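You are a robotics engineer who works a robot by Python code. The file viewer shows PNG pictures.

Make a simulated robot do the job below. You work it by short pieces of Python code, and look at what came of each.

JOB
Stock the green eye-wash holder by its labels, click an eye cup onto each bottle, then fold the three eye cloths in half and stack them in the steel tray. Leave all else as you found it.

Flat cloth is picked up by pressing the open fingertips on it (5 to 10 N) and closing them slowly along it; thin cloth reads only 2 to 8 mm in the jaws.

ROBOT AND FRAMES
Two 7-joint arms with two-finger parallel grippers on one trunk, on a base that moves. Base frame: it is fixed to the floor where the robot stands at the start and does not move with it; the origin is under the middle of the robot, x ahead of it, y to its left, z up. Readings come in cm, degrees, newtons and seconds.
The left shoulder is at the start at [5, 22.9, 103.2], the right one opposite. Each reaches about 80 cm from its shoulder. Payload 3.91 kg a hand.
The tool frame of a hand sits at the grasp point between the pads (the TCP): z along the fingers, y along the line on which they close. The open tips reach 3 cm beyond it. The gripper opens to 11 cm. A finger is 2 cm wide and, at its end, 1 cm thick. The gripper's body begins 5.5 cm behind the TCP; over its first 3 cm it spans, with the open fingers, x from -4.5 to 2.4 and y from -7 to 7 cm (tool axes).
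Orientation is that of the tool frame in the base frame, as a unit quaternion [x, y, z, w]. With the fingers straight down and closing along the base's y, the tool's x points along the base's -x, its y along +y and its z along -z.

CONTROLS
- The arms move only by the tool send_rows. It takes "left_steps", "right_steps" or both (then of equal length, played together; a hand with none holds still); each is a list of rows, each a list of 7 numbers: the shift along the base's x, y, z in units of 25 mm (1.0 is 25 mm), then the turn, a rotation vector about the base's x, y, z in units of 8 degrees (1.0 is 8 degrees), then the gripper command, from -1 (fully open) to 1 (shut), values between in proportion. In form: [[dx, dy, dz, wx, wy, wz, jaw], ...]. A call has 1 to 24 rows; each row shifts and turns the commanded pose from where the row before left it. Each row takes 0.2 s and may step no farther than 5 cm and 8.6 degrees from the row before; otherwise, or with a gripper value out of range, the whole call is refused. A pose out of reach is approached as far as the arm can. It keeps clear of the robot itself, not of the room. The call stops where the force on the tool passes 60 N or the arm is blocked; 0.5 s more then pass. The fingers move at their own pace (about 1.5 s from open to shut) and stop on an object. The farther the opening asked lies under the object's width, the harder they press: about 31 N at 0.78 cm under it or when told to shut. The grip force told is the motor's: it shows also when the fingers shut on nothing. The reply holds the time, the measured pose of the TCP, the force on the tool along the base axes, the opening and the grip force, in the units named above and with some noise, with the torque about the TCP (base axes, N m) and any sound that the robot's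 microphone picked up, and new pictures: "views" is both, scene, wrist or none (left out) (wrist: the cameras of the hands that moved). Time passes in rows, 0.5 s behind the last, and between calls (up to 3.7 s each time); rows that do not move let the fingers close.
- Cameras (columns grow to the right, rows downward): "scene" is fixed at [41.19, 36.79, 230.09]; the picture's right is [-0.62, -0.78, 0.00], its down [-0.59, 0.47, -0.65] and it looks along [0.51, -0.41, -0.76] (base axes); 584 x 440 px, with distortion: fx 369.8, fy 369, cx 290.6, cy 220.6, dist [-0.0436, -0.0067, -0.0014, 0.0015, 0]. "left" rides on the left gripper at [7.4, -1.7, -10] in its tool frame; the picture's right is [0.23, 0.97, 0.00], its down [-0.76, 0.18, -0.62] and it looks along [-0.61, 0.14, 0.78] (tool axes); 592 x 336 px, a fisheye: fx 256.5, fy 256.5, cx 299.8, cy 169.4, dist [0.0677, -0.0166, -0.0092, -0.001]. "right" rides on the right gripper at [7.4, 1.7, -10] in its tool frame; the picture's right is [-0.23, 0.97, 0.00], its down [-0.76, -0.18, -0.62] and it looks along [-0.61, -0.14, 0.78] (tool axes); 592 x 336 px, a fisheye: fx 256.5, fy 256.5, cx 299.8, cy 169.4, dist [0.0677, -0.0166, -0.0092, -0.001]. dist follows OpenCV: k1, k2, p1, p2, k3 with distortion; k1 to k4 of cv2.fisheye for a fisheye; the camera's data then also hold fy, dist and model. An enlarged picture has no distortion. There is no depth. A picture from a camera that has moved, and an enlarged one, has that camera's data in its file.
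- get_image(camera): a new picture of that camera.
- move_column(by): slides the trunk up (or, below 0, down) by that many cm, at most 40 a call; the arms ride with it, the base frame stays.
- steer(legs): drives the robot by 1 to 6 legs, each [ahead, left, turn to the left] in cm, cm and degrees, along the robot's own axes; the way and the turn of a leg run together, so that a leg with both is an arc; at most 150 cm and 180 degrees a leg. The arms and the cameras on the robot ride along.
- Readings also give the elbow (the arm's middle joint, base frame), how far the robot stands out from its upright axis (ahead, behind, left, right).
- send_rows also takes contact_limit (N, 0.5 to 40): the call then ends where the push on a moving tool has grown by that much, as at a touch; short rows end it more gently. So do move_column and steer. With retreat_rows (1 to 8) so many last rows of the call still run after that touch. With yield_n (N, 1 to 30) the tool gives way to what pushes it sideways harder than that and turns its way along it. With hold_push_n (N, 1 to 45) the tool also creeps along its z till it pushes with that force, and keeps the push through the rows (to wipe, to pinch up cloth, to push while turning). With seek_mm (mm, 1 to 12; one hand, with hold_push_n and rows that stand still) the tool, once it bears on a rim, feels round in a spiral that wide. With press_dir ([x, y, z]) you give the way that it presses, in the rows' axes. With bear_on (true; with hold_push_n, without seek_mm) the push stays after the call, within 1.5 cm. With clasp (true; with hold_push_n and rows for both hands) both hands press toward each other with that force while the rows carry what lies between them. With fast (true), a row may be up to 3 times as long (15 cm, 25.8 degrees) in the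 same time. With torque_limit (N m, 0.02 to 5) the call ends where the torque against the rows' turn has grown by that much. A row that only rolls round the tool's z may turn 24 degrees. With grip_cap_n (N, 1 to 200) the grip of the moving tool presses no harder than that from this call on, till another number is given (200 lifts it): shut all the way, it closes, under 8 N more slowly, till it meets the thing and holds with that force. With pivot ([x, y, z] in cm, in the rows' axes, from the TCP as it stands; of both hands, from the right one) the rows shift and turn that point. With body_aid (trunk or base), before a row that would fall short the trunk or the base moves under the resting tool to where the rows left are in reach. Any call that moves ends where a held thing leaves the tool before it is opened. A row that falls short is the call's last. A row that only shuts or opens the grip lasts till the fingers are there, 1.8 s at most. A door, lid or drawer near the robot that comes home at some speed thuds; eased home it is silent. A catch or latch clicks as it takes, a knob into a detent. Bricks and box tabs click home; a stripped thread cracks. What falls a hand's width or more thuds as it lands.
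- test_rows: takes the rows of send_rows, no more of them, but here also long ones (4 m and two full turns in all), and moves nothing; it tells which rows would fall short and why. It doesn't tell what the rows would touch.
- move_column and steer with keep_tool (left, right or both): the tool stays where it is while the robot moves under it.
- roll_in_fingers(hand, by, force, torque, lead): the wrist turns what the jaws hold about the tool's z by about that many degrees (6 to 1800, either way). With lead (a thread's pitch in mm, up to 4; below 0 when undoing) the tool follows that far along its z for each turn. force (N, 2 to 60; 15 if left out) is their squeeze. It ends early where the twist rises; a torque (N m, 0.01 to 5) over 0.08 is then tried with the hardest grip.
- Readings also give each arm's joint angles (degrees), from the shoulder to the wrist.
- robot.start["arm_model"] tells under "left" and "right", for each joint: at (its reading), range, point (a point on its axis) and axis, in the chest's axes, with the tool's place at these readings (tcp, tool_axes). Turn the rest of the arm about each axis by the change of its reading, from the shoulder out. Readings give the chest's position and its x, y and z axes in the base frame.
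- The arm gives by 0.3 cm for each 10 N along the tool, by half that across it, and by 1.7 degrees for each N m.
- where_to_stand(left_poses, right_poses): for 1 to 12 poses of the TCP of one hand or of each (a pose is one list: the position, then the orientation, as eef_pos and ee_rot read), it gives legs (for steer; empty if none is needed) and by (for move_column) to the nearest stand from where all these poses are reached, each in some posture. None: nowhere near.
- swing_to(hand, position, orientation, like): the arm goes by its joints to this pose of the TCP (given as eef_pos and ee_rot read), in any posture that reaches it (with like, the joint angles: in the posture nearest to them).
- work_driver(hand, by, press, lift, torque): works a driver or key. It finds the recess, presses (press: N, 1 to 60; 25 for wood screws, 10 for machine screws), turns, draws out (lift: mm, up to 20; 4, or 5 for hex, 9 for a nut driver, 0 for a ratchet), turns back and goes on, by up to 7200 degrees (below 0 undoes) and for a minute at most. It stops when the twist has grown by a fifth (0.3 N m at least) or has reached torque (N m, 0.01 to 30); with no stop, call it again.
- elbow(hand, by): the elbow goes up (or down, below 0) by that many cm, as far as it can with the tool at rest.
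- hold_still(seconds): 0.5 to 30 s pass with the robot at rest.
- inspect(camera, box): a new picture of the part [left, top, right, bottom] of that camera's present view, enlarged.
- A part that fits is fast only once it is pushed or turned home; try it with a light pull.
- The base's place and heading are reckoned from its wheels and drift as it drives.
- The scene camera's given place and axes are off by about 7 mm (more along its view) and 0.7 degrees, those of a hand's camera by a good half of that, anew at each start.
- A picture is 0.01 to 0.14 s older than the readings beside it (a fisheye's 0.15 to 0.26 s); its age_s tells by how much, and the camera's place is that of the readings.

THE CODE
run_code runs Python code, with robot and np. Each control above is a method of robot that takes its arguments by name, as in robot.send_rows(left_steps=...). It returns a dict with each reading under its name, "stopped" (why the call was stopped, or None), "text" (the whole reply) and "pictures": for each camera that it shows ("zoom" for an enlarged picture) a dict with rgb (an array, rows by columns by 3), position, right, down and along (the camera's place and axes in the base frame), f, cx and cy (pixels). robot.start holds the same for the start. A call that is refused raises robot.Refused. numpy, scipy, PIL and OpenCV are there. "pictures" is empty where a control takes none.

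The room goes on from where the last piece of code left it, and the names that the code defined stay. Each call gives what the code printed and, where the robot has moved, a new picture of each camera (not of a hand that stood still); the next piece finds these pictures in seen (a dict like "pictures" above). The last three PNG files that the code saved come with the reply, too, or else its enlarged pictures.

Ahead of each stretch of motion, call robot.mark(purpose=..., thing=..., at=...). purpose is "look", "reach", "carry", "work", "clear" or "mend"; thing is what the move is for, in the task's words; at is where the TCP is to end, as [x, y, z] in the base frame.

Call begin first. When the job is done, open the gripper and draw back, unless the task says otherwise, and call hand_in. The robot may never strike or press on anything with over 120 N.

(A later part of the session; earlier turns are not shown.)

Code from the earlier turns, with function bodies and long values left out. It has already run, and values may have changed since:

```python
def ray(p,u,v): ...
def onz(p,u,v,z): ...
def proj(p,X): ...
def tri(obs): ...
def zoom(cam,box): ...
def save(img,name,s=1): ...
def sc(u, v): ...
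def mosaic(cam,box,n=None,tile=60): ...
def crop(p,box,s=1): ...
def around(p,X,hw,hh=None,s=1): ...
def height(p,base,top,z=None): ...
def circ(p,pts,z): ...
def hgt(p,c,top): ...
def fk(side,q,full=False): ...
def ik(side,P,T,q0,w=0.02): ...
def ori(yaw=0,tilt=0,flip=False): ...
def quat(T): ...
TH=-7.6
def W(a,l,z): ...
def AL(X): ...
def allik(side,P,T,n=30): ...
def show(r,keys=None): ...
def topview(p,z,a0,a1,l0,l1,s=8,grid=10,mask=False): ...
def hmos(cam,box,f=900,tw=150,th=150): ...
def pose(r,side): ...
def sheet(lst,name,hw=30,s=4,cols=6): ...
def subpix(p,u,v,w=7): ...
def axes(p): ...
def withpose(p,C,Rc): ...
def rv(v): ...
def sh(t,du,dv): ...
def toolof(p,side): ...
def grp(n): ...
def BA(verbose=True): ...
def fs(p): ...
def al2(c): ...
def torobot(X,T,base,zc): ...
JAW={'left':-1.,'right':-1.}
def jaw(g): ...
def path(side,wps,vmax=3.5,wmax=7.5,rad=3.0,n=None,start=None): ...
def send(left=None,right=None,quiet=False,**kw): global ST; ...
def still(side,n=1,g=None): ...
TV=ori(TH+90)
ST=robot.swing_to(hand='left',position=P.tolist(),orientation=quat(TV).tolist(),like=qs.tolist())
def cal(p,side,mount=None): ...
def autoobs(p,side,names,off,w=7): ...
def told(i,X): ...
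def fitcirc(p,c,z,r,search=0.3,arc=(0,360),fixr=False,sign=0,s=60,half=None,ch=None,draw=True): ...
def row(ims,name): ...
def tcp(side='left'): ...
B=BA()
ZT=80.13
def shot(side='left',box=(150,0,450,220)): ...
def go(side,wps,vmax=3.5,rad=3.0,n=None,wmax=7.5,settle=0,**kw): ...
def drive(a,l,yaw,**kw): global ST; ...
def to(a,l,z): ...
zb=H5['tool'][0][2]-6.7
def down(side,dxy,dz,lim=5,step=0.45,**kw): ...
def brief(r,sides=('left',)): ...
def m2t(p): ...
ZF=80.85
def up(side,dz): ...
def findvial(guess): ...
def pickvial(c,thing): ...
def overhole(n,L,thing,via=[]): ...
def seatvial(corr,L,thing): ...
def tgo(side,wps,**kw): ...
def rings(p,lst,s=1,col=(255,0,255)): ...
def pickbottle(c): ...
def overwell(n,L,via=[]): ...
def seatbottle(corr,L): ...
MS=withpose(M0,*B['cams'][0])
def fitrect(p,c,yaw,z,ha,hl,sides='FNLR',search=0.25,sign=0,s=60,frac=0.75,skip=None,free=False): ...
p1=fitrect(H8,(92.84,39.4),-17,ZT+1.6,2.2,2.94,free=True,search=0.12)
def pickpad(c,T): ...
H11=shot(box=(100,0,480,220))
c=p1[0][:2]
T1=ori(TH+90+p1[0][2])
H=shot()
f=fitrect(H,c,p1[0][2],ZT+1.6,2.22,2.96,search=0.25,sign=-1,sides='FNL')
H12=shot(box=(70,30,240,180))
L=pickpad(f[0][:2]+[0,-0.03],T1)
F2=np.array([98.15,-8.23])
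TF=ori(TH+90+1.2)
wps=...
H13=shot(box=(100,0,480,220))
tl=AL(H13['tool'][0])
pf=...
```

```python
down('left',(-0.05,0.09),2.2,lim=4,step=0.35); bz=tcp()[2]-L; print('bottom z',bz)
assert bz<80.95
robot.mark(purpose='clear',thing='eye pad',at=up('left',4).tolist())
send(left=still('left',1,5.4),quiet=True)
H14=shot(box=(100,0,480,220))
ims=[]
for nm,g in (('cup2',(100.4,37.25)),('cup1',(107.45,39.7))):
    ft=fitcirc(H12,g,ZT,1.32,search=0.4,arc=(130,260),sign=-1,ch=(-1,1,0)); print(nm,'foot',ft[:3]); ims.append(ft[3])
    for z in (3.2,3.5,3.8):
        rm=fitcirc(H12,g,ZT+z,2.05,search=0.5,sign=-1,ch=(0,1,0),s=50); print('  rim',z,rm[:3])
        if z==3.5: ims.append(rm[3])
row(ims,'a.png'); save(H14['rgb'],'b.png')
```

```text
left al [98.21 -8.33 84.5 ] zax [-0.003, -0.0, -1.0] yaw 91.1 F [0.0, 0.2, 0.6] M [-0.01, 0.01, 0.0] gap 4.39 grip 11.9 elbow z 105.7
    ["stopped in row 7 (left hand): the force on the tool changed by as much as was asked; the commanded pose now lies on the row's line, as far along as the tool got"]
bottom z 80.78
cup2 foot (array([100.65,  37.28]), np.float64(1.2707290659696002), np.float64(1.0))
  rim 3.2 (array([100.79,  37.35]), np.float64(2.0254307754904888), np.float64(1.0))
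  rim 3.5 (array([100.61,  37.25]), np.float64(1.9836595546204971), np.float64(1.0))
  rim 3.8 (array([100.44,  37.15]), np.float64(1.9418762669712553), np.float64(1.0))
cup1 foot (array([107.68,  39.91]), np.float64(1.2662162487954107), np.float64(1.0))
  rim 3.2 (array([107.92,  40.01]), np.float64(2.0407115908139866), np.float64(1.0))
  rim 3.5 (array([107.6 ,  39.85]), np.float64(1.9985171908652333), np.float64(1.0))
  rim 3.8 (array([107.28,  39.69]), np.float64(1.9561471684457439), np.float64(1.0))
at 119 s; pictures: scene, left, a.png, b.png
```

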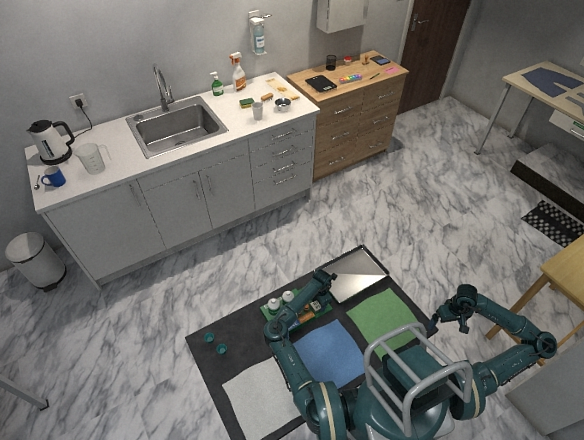

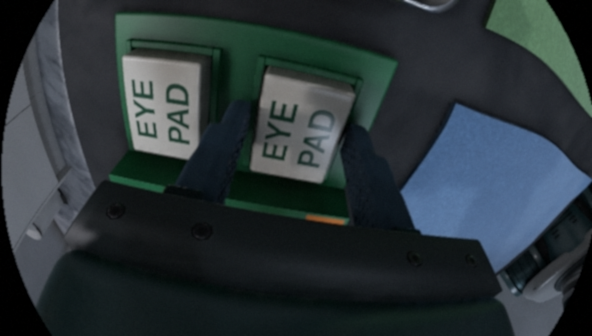

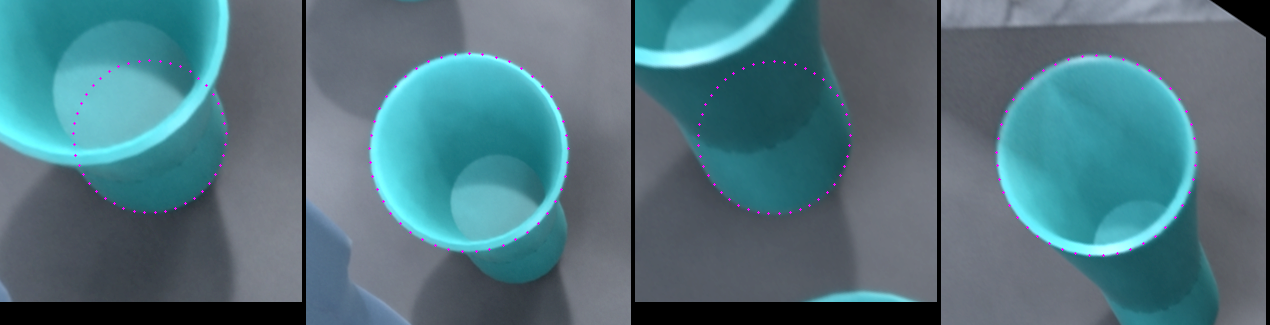

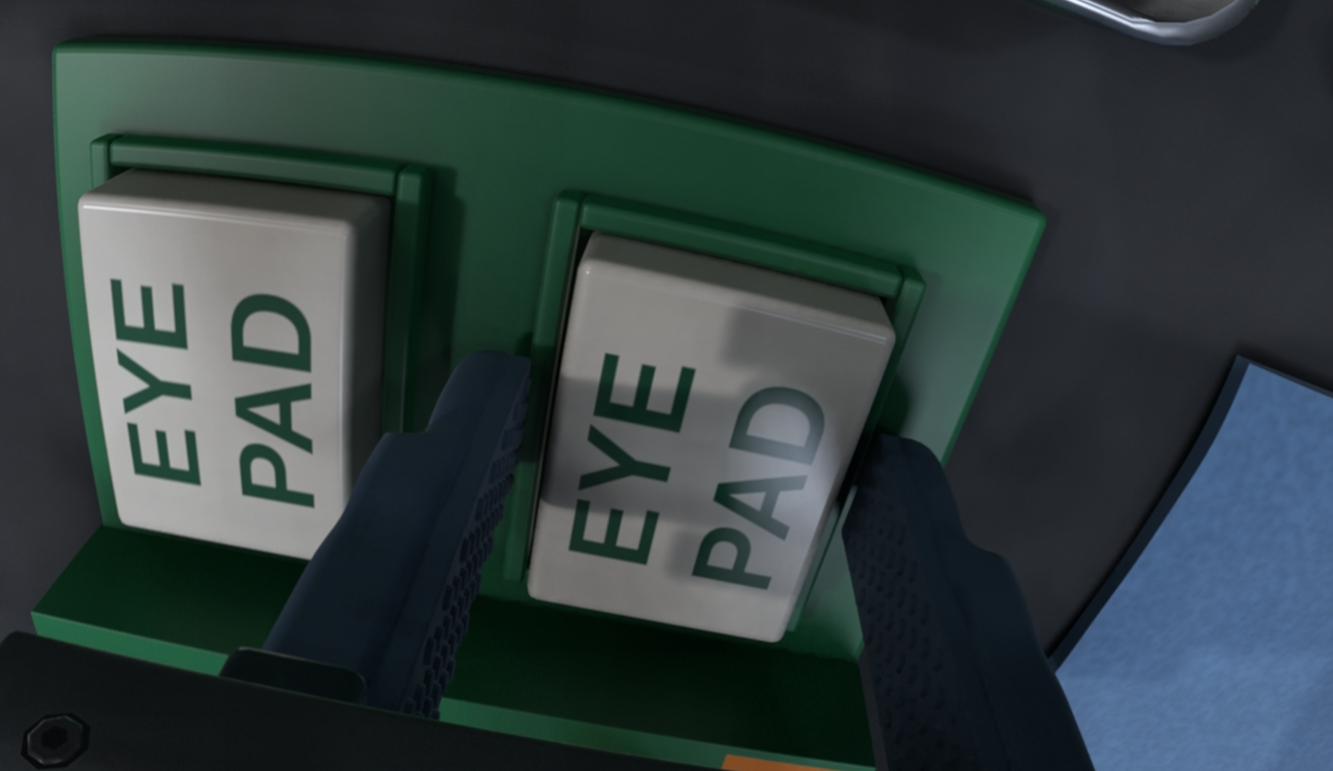

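```python
C2=np.array([100.6,37.25]); C1=np.array([107.6,39.85])
robot.mark(purpose='reach',thing='eye cup',at=to(*C2,ZT+5).tolist())
wps=[(up('left',8.5),None,None),(to(93.5,0,93.5),None,None),(to(93.5,18,93.5),TV,None),(to(C2[0]-.5,C2[1]-2,ZT+11),TV,None),(to(*C2,ZT+9),TV,5.6)]
assert 'every row is in' in tgo('left',wps,rad=3)['text']
go('left',wps,rad=3,settle=2)
def findcup(g):
    H=shot(); tl=AL(H['tool'][0])
    rm=fitcirc(H,g,ZT+3.45,2.0,search=0.35,sign=-1,ch=(0,1,0),s=50,arc=((20,160),(200,340))); ft=fitcirc(H,rm[0],ZT,1.27,search=0.2,arc=(215,325),sign=-1,ch=(-1,1,0),fixr=True)
    print('rim',rm[:3],'foot',ft[:3],'tool',tl); row([rm[3],ft[3]],'a.png'); return rm[0],ft[0]
cr,cf=findcup(C2)
```

```text
18 rows; every row is in reach
left al [100.69  37.13  89.12] zax [0.001, 0.002, -1.0] yaw 90.1 F [-0.1, 0.0, 0.1] M [0.0, -0.01, 0.0] gap 5.69 grip 0.1 elbow z 108.9
rim (array([100.67,  37.12]), np.float64(1.9778995887738708), np.float64(1.0)) foot (array([100.69,  37.13]), 1.27, np.float64(0.9642857142857143)) tool [100.57  37.26  89.13]
at 123 s; pictures: scene, left, a.png
```

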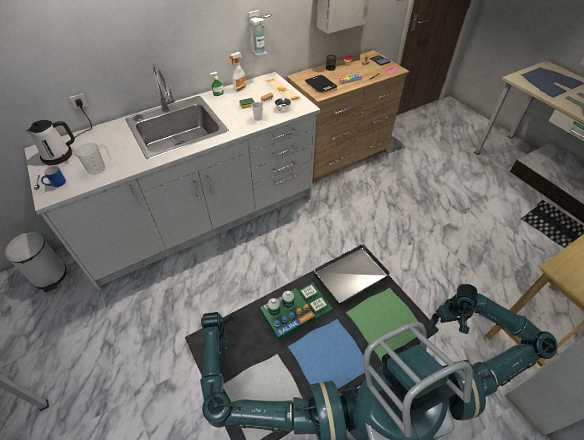

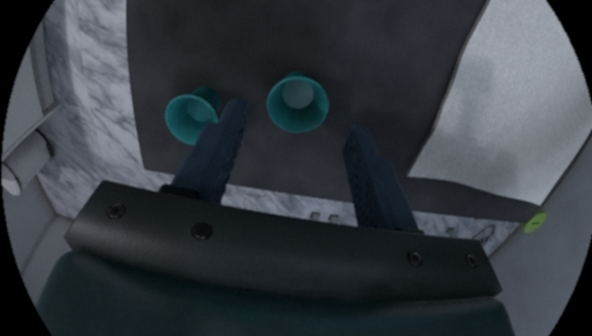

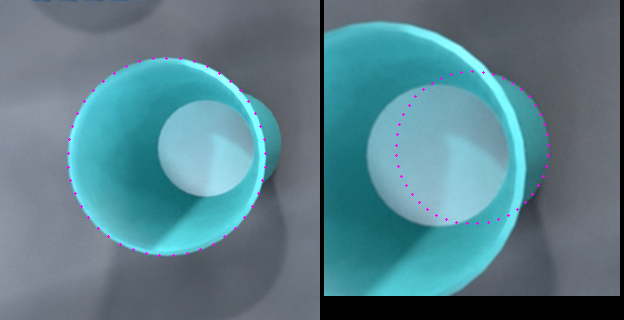

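```python
def pickcup(c):
    robot.mark(purpose='reach',thing='eye cup',at=to(*c,ZT+4.9).tolist())
    go('left',[(to(*c,ZT+4.9),TV,None)],vmax=2.0,settle=1,quiet=True)
    send(left=still('left',1,0),grip_cap_n=26)
    return tcp()[2]-ZT
L=pickcup((cr+cf)/2)
H=shot(); tl=AL(H['tool'][0])
rm=fitcirc(H,tl[:2],ZT+3.45,2.0,search=0.25,sign=-1,ch=(0,1,0),s=50,arc=((30,130),(220,320))); ft=fitcirc(H,tl[:2],ZT,1.27,search=0.2,arc=(215,325),sign=-1,ch=(-1,1,0),fixr=True)
print('held: rim',rm[:3],'foot',ft[:3],'tool',tl); row([rm[3],ft[3]],'a.png')
ZN=ZF+12.5; N2=np.array([104.44,3.5]); N1=np.array([104.33,10.52])
```

```text
left al [100.8   37.01  85.05] zax [0.004, 0.002, -1.0] yaw 90.1 F [0.0, -0.1, 0.0] M [0.01, -0.01, 0.0] gap 3.58 grip 23.4 elbow z 108.59
held: rim (array([100.72,  37.13]), np.float64(1.9515003411711018), np.float64(0.86)) foot (array([100.77,  37.15]), 1.27, np.float64(1.0)) tool [100.68  37.14  85.06]
at 126 s; pictures: scene, left, a.png
```

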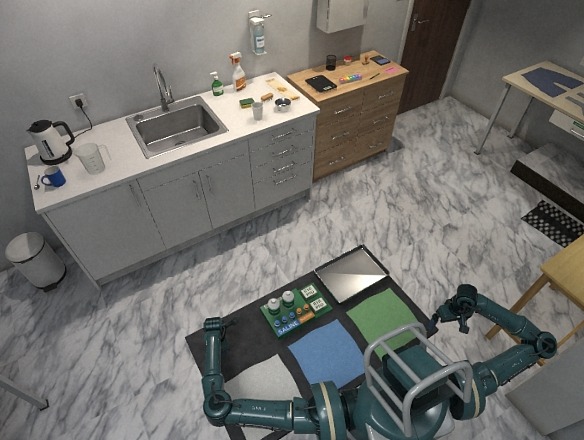

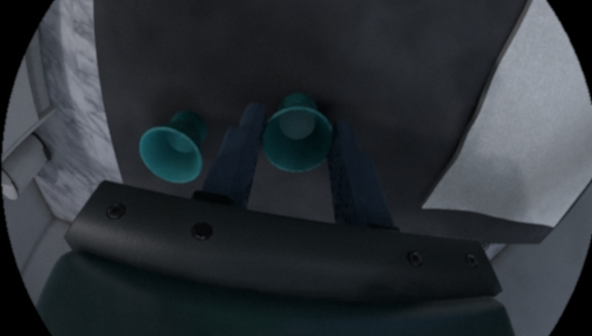

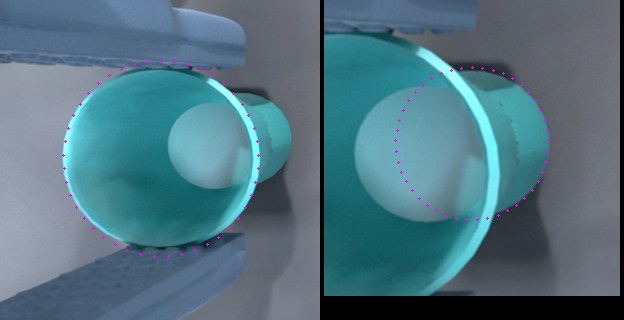

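```python
def overneck(N,L,via):
    robot.mark(purpose='carry',thing='eye cup',at=to(*N,ZN-1.1+L).tolist())
    go('left',via+[(to(N[0]-.05,N[1],ZN+1.5+L),TV,None)],rad=3,settle=2)
    H=shot(box=(200,10,400,190)); return H,AL(H['tool'][0])
H15,tl=overneck(N2,L,[(up('left',6),None,None),(to(102.5,22,ZN+3+L),None,None),(to(N2[0],N2[1]+1,ZN+3+L),None,None)])
ft=fitcirc(H15,tl[:2],tl[2]-L,1.27,search=0.2,arc=(215,325),sign=-1,ch=(0,1,0),fixr=True); print(tl,ft[:3])
save(rings(H15,[(N2,ZF+9.6,2.5),(N2,ZN,0.85),(N2,ZF+11.3,1.0),(tl[:2],tl[2]-L,1.27)],s=1.6),'a.png')
```

```text
left al [104.55   3.42  99.77] zax [-0.003, -0.003, -1.0] yaw 90.1 F [-0.1, 0.0, 0.2] M [0.0, -0.01, 0.0] gap 3.73 grip 27.5 elbow z 112.09
[104.42   3.53  99.74] (array([104.02,   3.49]), 1.27, np.float64(0.5))
at 129 s; pictures: scene, left, a.png
```

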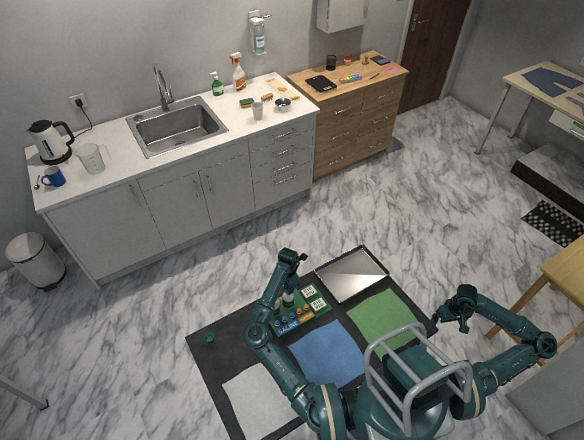

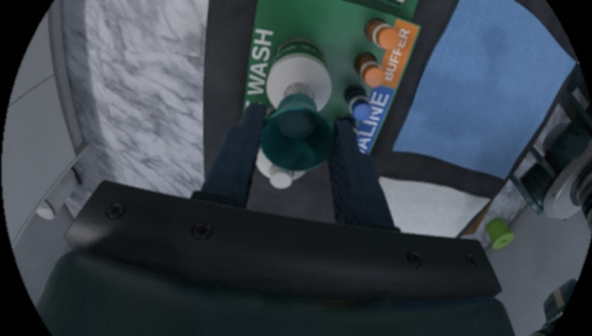

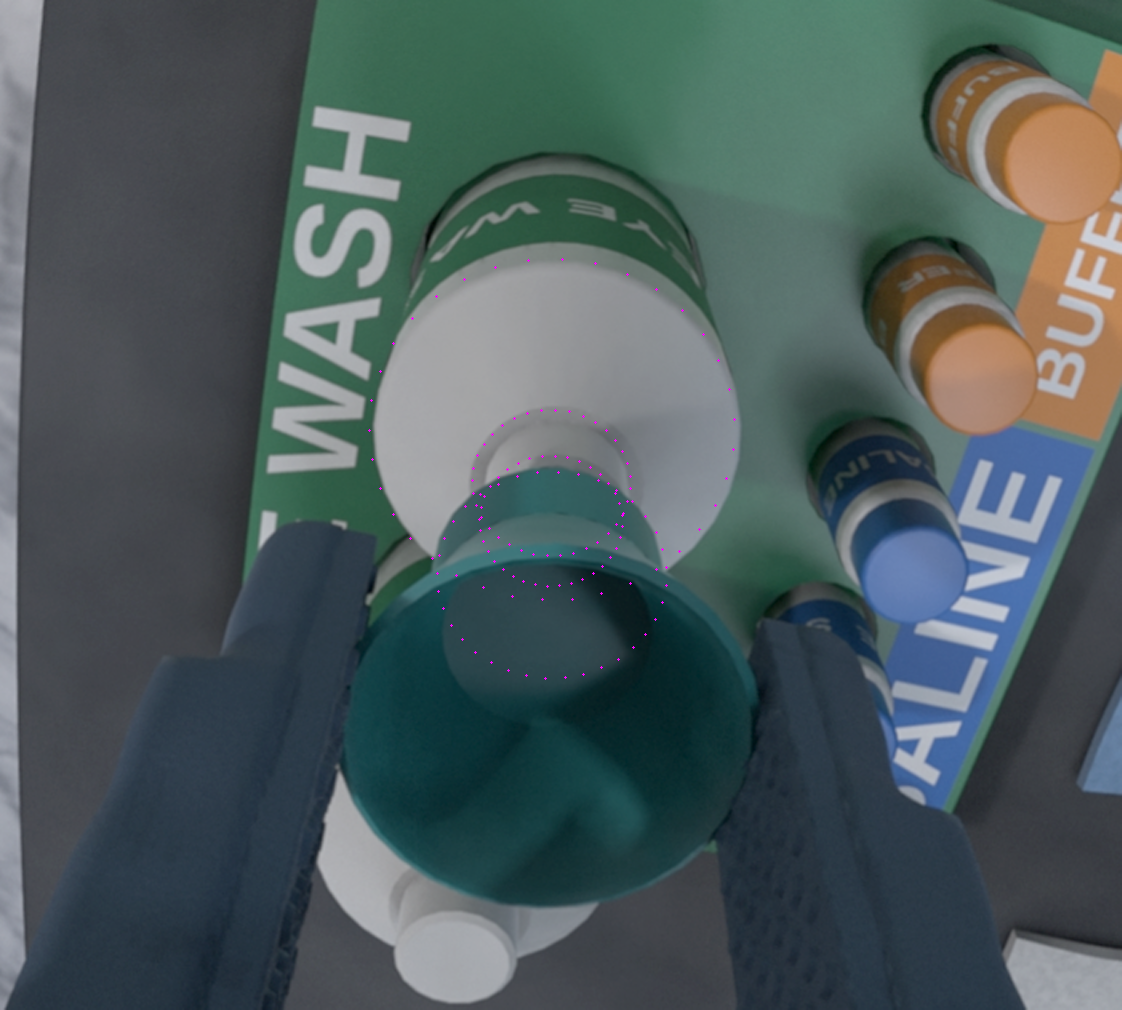

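```python
def neckfit(H,N,tl,L):
    ft=fitcirc(H,tl[:2],tl[2]-L,1.27,search=0.15,arc=(215,325),sign=1,ch=(1,0,0),fixr=True)
    sh_=fitcirc(H,N,ZF+9.55,2.5,search=0.2,arc=((-25,35),(150,205)),sign=-1,ch=(1,0,0),s=45)
    nb=fitcirc(H,N,ZF+11.3,1.0,search=0.12,arc=(195,345),s=80)
    print('foot',ft[:3],'\nshoulder',sh_[:3],'\nneck base',nb[:3]); row([ft[3],sh_[3],nb[3]],'a.png'); return ft[0],sh_[0],nb[0]
ft,sh_,nb=neckfit(H15,N2,tl,L)
n1=fitcirc(H15,N1,ZN,0.85,search=0.25,arc=(0,180),sign=-1); print('other neck',n1[:3])
```

```text
foot (array([104.47,   3.5 ]), 1.27, np.float64(1.0)) 
shoulder (array([104.36,   3.53]), np.float64(2.522241095745878), np.float64(0.9310344827586207)) 
neck base (array([104.49,   3.41]), np.float64(0.9344197781595547), np.float64(0.6842105263157895))
other neck (array([104.26,  10.49]), np.float64(0.9000389552695172), np.float64(1.0))
at 129 s; pictures: a.png
```

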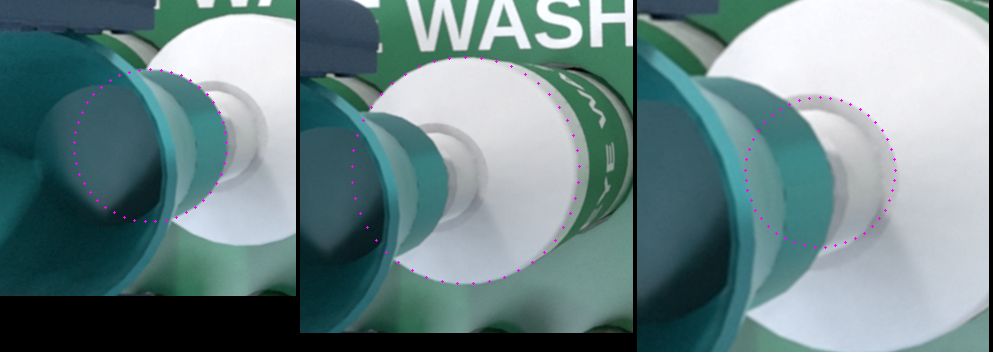

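```python
down('left',(-0.1,0.01),3.0,lim=4,step=0.3); print('foot below neck top',ZN-(tcp()[2]-L))
H=shot(box=(200,10,400,190)); save(H['rgb'],'a.png',1.3)
```

```text
left al [104.45   3.37  97.49] zax [-0.004, -0.005, -1.0] yaw 90.1 F [0.3, -0.2, 1.0] M [0.02, 0.01, 0.01] gap 3.8 grip 30.0 elbow z 111.11
    ["stopped in row 10 (left hand): the force on the tool changed by as much as was asked; the commanded pose now lies on the row's line, as far along as the tool got"]
foot below neck top 0.7800000000000011
at 132 s; pictures: scene, left, a.png
```

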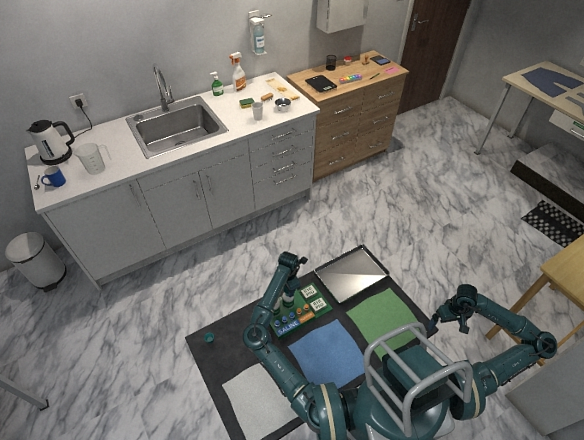

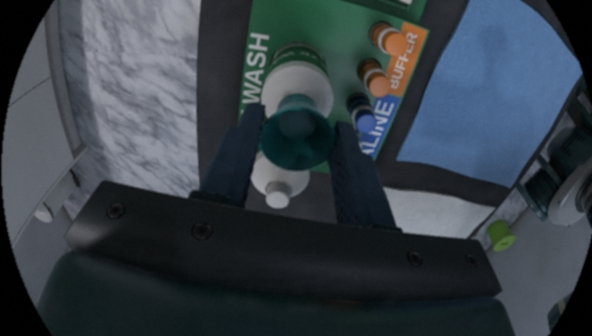

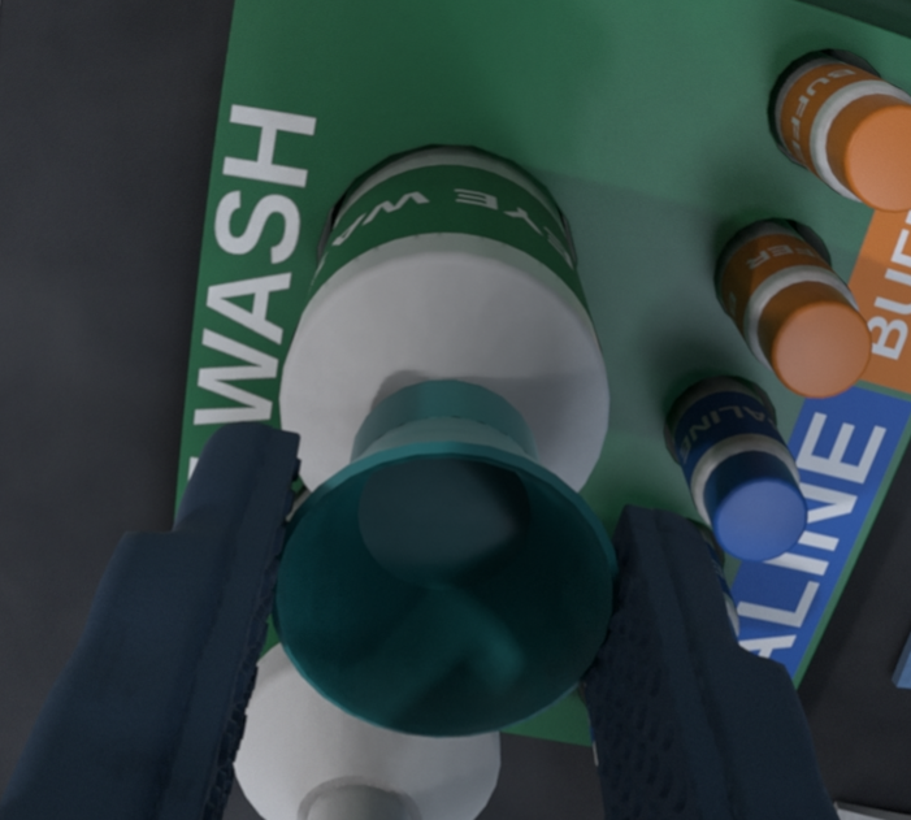

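```python
robot.mark(purpose='work',thing='eye cup',at=up('left',-0.4).tolist())
r=send(left=still('left',6),hold_push_n=18); print(r['text'][-500:]); print('foot below neck top',ZN-(tcp()[2]-L))
H=shot(box=(200,10,400,190)); save(H['rgb'],'a.png',1.3)
```

```text
left al [104.44   3.37  97.35] zax [0.001, -0.008, -1.0] yaw 90.1 F [0.5, 0.3, 17.2] M [0.06, 0.1, 0.03] gap 3.8 grip 29.5 elbow z 110.9
    ['heard: snap']
: [0.03, -0.02, 0.0]
right_finger_gap: 11.0
right_grip_force: 0.0
right_joint angles: [102.3, 78.8, -72.6, 132.6, -67.1, 109.5, -121.4]
right_elbow: [27.91, -57.22, 112.2]
left joints allow a turn about the tool's z of: [130.0, -210.0]
trunk travel left (down, up): [-32.0, 18.3]
robot x, y, heading: [41.95, -5.13, -28.5]
stands out: [64.0, 30.0, 46.0, 59.0]
chest position: [41.97, -4.69, 109.96]
chest axes: [[0.8792, -0.4765, 0.0016], [0.4765, 0.8792, 0.0006], [-0.0017, 0.0002, 1.0]]
heard: snap
foot below neck top 0.9200000000000017
at 133 s; pictures: scene, a.png
```

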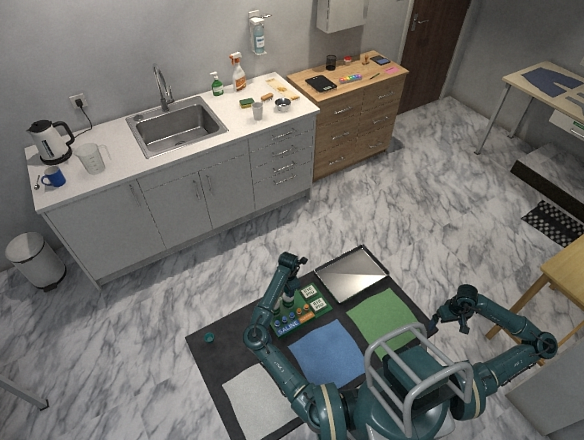

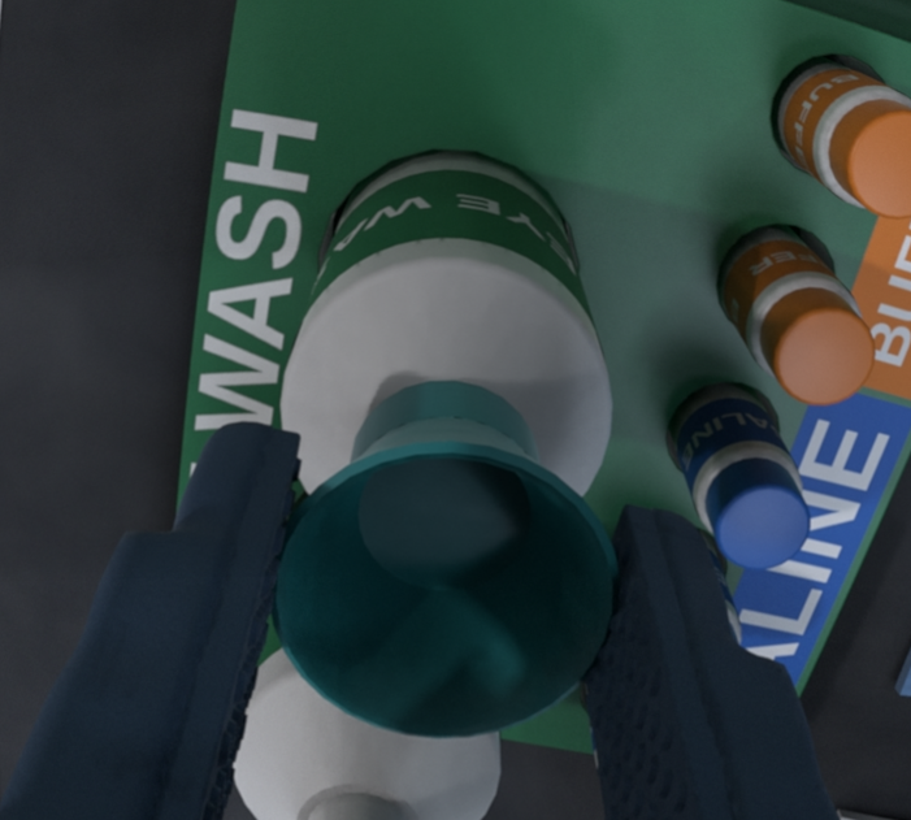

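```python
z_home=tcp()[2]
robot.mark(purpose='work',thing='eye cup',at=up('left',0.6).tolist())
j=JAW['left']
r=send(left=[[0,0,0.33/2.5,0,0,0,j]]*3+still('left',3)); print('lifted',tcp()[2]-z_home,[ (k,v) for k,v in r.items() if 'mean' in k])
H=shot(box=(200,10,400,190)); save(H['rgb'],'a.png',1.3)
```

```text
left al [104.46   3.39  97.36] zax [-0.007, -0.005, -1.0] yaw 90.1 F [-0.3, -0.4, 0.1] M [-0.03, 0.07, 0.01] gap 3.8 grip 30.0 elbow z 111.0
lifted 0.010000000000005116 [('left_mean force', [-0.38, -0.58, 1.03]), ('right_mean force', [0.14, -0.33, 0.14])]
at 135 s; pictures: scene, a.png
```

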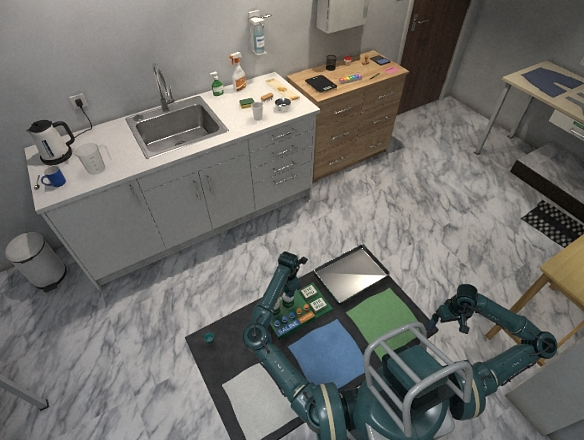

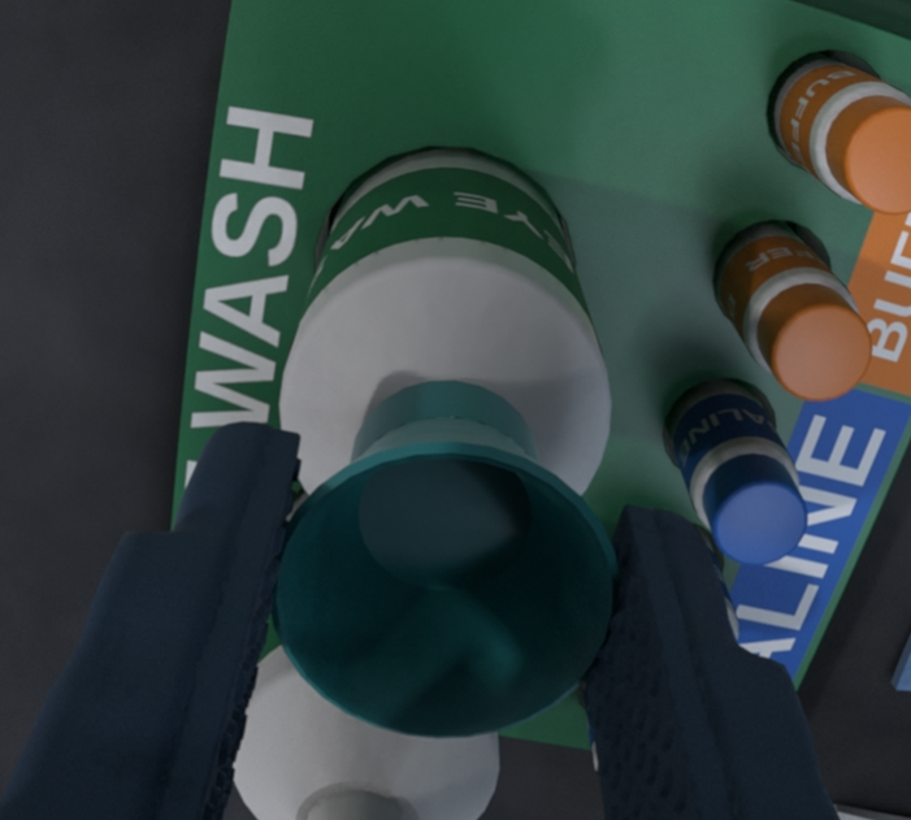

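```python
r=send(left=[[0,0,0.3/2.5,0,0,0,j]]*2+still('left',3)); print('lifted',tcp()[2]-z_home,r.get('left_mean force'))
H=shot(box=(200,10,400,190)); save(H['rgb'],'a.png',1.3)
```

```text
left al [104.48   3.42  97.92] zax [-0.005, -0.003, -1.0] yaw 90.1 F [0.0, -0.1, -2.4] M [0.0, 0.0, 0.0] gap 3.8 grip 29.4 elbow z 111.19
lifted 0.5700000000000074 [0.02, 0.0, -2.35]
at 136 s; pictures: scene, left, a.png
```

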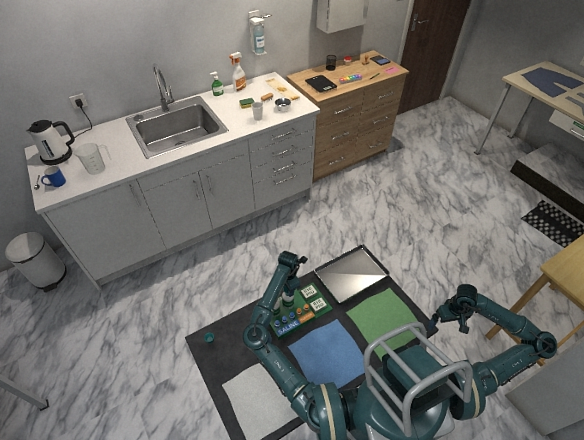

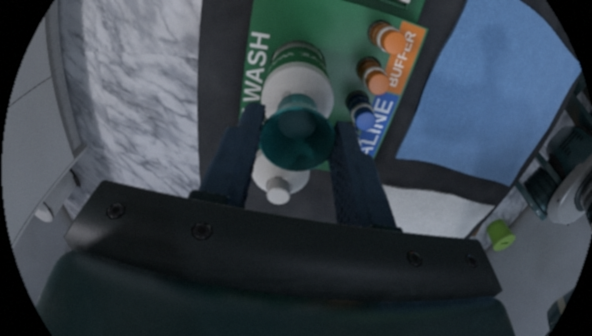

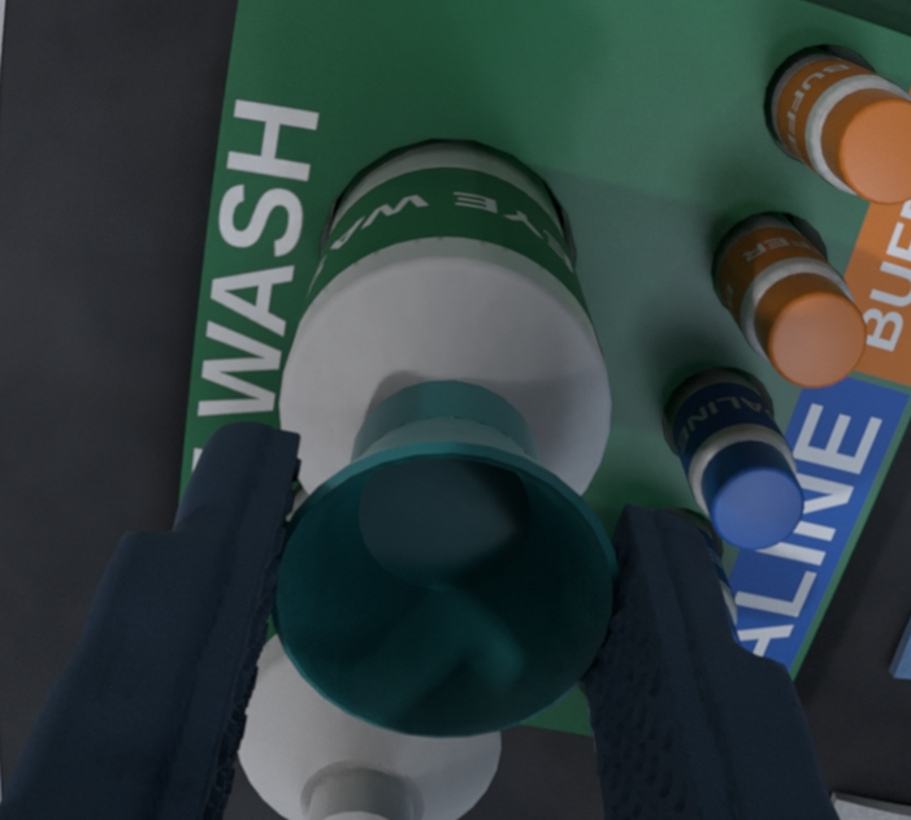

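```python
go('left',[(up('left',-0.6),None,None)],n=2)
robot.mark(purpose='clear',thing='eye cup',at=up('left',4).tolist())
send(left=still('left',1,5.6),quiet=True)
robot.mark(purpose='reach',thing='eye cup',at=to(*C1,ZT+4.9).tolist())
C1=np.array([107.66,39.75])
wps=[(up('left',3.8),None,None),(to(105,17,100.5),None,None),(to(C1[0]-.3,C1[1]-2.5,ZT+11.5),TV,None),(to(*C1,ZT+9),TV,5.6)]
assert 'every row is in' in tgo('left',wps,rad=1.5)['text']
go('left',wps,rad=1.5,settle=2)
cr,cf=findcup(C1)
```

```text
left al [104.52   3.41  97.36] zax [-0.005, -0.006, -1.0] yaw 90.1 F [-0.1, -0.2, -0.1] M [0.02, 0.0, 0.0] gap 3.8 grip 29.4 elbow z 110.99
14 rows; every row is in reach
left al [107.78  39.69  89.13] zax [-0.003, 0.003, -1.0] yaw 90.1 F [-0.1, -0.3, 0.2] M [0.04, -0.02, 0.0] gap 5.6 grip 0.0 elbow z 108.2
rim (array([107.71,  39.64]), np.float64(1.9676451975613107), np.float64(1.0)) foot (array([107.72,  39.65]), 1.27, np.float64(0.9642857142857143)) tool [107.64  39.8   89.11]
at 140 s; pictures: scene, left, a.png
```

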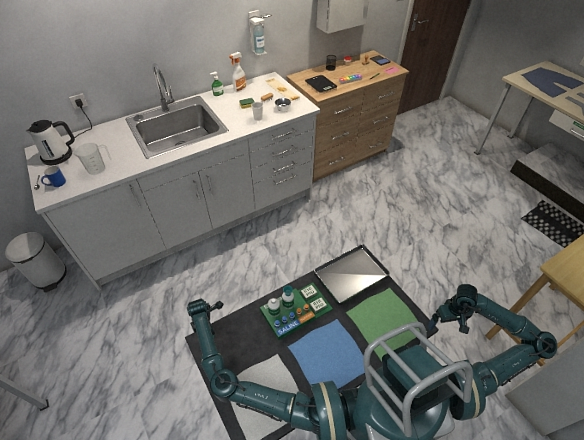

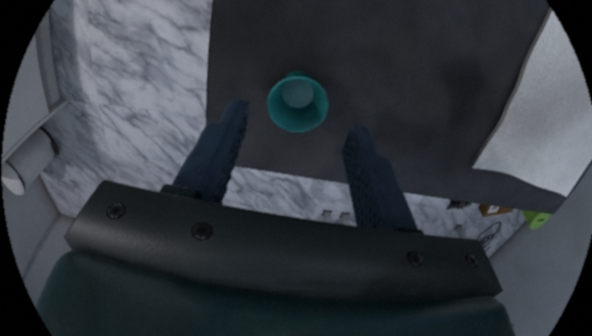

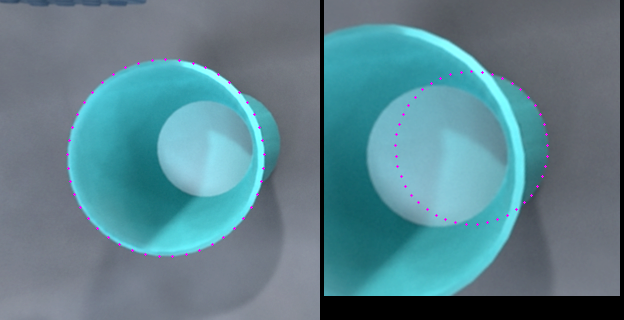

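```python
L=pickcup((cr+cf)/2)
N1=np.array([104.26,10.5])
H16,tl=overneck(N1,L,[(up('left',6),None,None),(to(105,21,ZN+3+L),None,None),(to(N1[0],N1[1]+1,ZN+3+L),None,None)])
print(tl); ft,sh_,nb=neckfit(H16,N1,tl,L)
save(rings(H16,[(sh_,ZF+9.55,2.5),(sh_,ZF+11.3,1.0),(ft,tl[2]-L,1.27)],s=1.4),'b.png')
```

```text
left al [107.83  39.54  85.01] zax [0.004, 0.002, -1.0] yaw 90.1 F [-0.1, 0.0, -0.1] M [0.0, -0.02, 0.0] gap 3.64 grip 23.6 elbow z 106.9
left al [104.27  10.4   99.71] zax [-0.001, -0.002, -1.0] yaw 90.1 F [0.1, 0.0, 0.0] M [0.0, 0.02, 0.0] gap 3.78 grip 27.8 elbow z 111.59
[104.18  10.51  99.72]
foot (array([104.23,  10.54]), 1.27, np.float64(1.0)) 
shoulder (array([104.31,  10.5 ]), np.float64(2.513998225932673), np.float64(0.9310344827586207)) 
neck base (array([104.44,  10.41]), np.float64(0.9454747019233343), np.float64(0.7368421052631579))
at 146 s; pictures: scene, left, a.png, b.png
```

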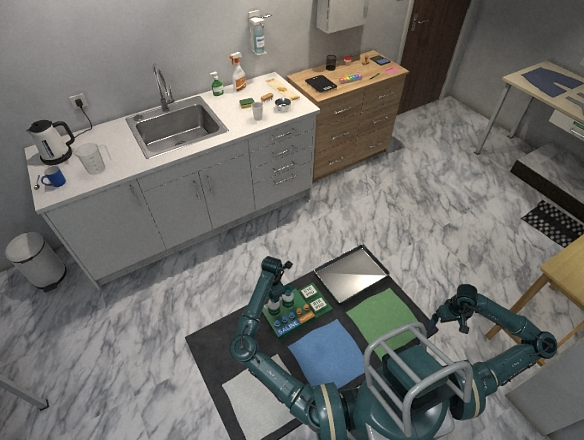

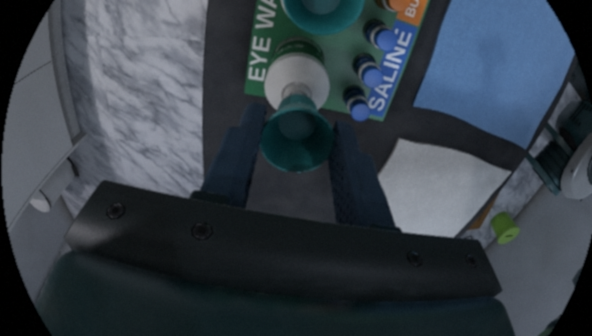

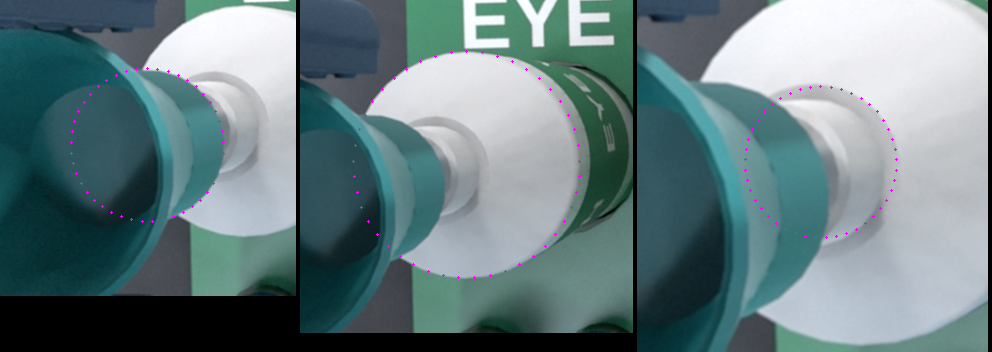

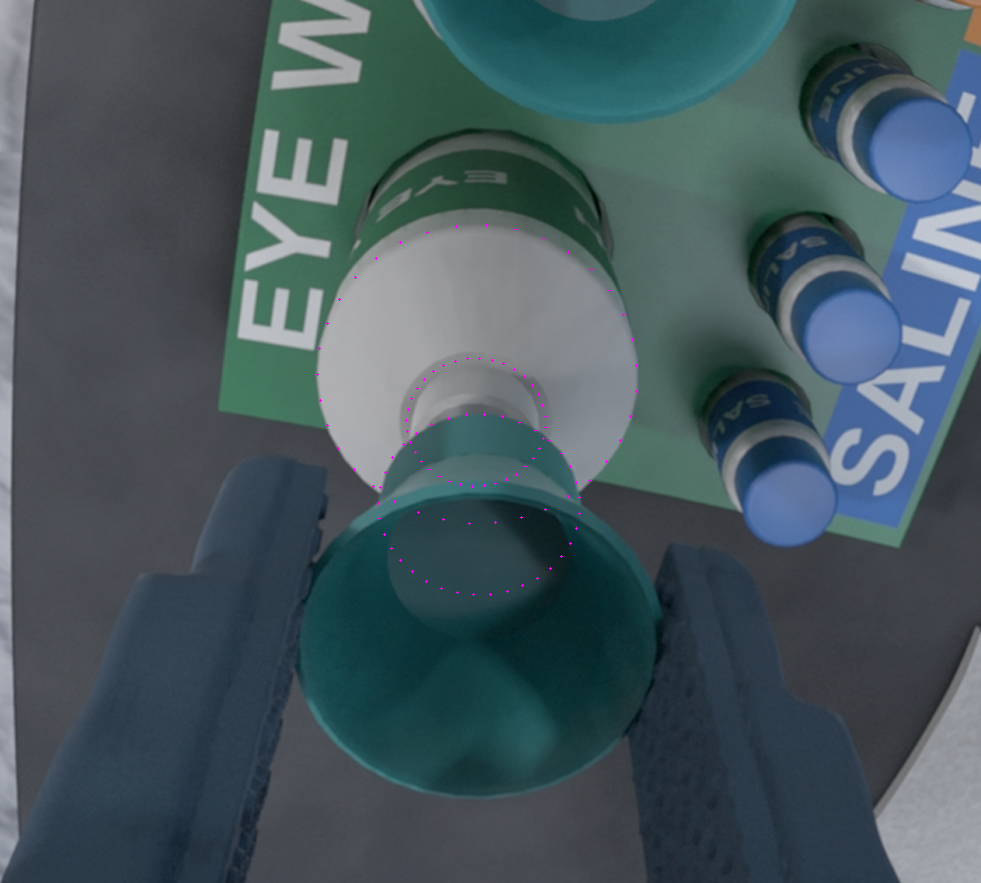

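```python
down('left',(0.08,-0.05),3.0,lim=4,step=0.3); dep=ZN-(tcp()[2]-L); print('foot below neck top',dep)
assert dep>0.5
robot.mark(purpose='work',thing='eye cup',at=up('left',-0.2).tolist())
r=send(left=still('left',6),hold_push_n=18); print('foot below neck top',ZN-(tcp()[2]-L)); z_home=tcp()[2]
r=send(left=[[0,0,0.39/2.5,0,0,0,j]]*4+still('left',3)); print('lifted',tcp()[2]-z_home,r.get('left_mean force'))
```

```text
left al [104.4   10.34  97.52] zax [-0.001, -0.002, -1.0] yaw 90.1 F [0.0, 0.0, 0.9] M [0.03, -0.02, 0.0] gap 3.85 grip 30.6 elbow z 110.69
    ["stopped in row 9 (left hand): the force on the tool changed by as much as was asked; the commanded pose now lies on the row's line, as far along as the tool got"]
foot below neck top 0.710000000000008
left al [104.4   10.31  97.38] zax [0.003, -0.005, -1.0] yaw 90.1 F [0.7, 2.0, 17.6] M [0.1, 0.09, -0.01] gap 3.85 grip 30.2 elbow z 110.62
    ['heard: snap']
foot below neck top 0.8500000000000085
left al [104.4   10.31  97.83] zax [-0.001, -0.002, -1.0] yaw 90.1 F [-0.2, 0.0, -2.4] M [0.0, -0.02, 0.0] gap 3.85 grip 30.0 elbow z 110.79
lifted 0.45000000000000284 [-0.15, 0.0, -2.35]
at 151 s; pictures: scene, left
```

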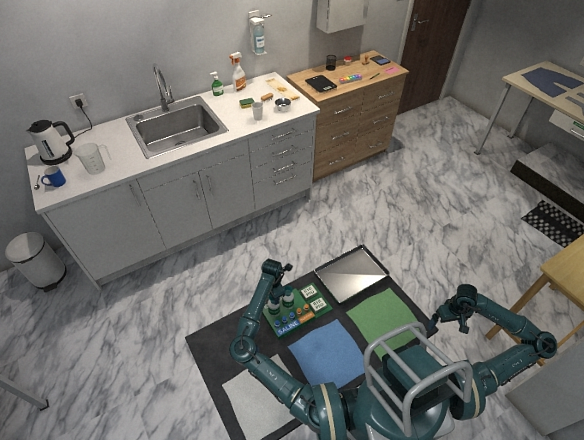

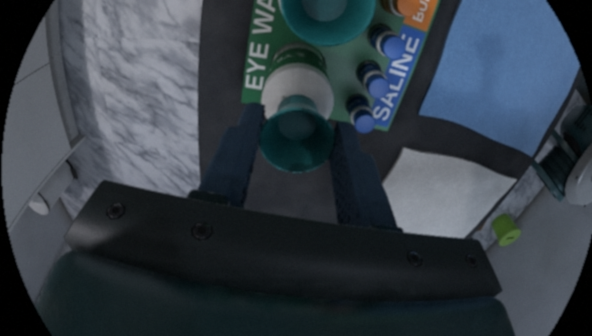

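```python
go('left',[(up('left',-0.48),None,None)],n=2)
robot.mark(purpose='clear',thing='eye cup',at=up('left',5).tolist())
send(left=still('left',1,6.0),quiet=True)
zt=B['zt']
row([topview(MS,zt+2.5,90,117,-52,-13,s=20,grid=5),topview(MS,zt+0.2,90,117,-52,-13,s=20,grid=5)],'a.png')
save(topview(MS,zt+0.35,58,92,-48,47,s=16,grid=5),'b.png')
zb_=fs(zb); print(height(zb_,(229,381),(229,366),zt))
for z in (1.5,2,2.5,3):
    o=H11; print(z,AL(onz(H13,1060,20,ZT+z)))
print(ST['left_joint angles'],ST['right_joint angles'])
```

```text
left al [104.43  10.31  97.45] zax [-0.001, -0.002, -1.0] yaw 90.1 F [0.1, 0.0, -2.1] M [-0.01, 0.01, 0.0] gap 3.85 grip 30.7 elbow z 110.7
Traceback (most recent call last):
  File "code64", line 7, in <module>
    zb_=fs(zb); print(height(zb_,(229,381),(229,366),zt))
  File "code16", line 2, in fs
    def fs(p): return withpose(p,*SC)
                      ~~~~~~~~^^^^^^^
  File "code14", line 11, in withpose
    q=dict(p); q['position']=C; q['right'],q['down'],q['along']=Rc.T; return q
TypeError: 'numpy.float64' object is not iterable
at 153 s; pictures: scene, left, a.png, b.png
```

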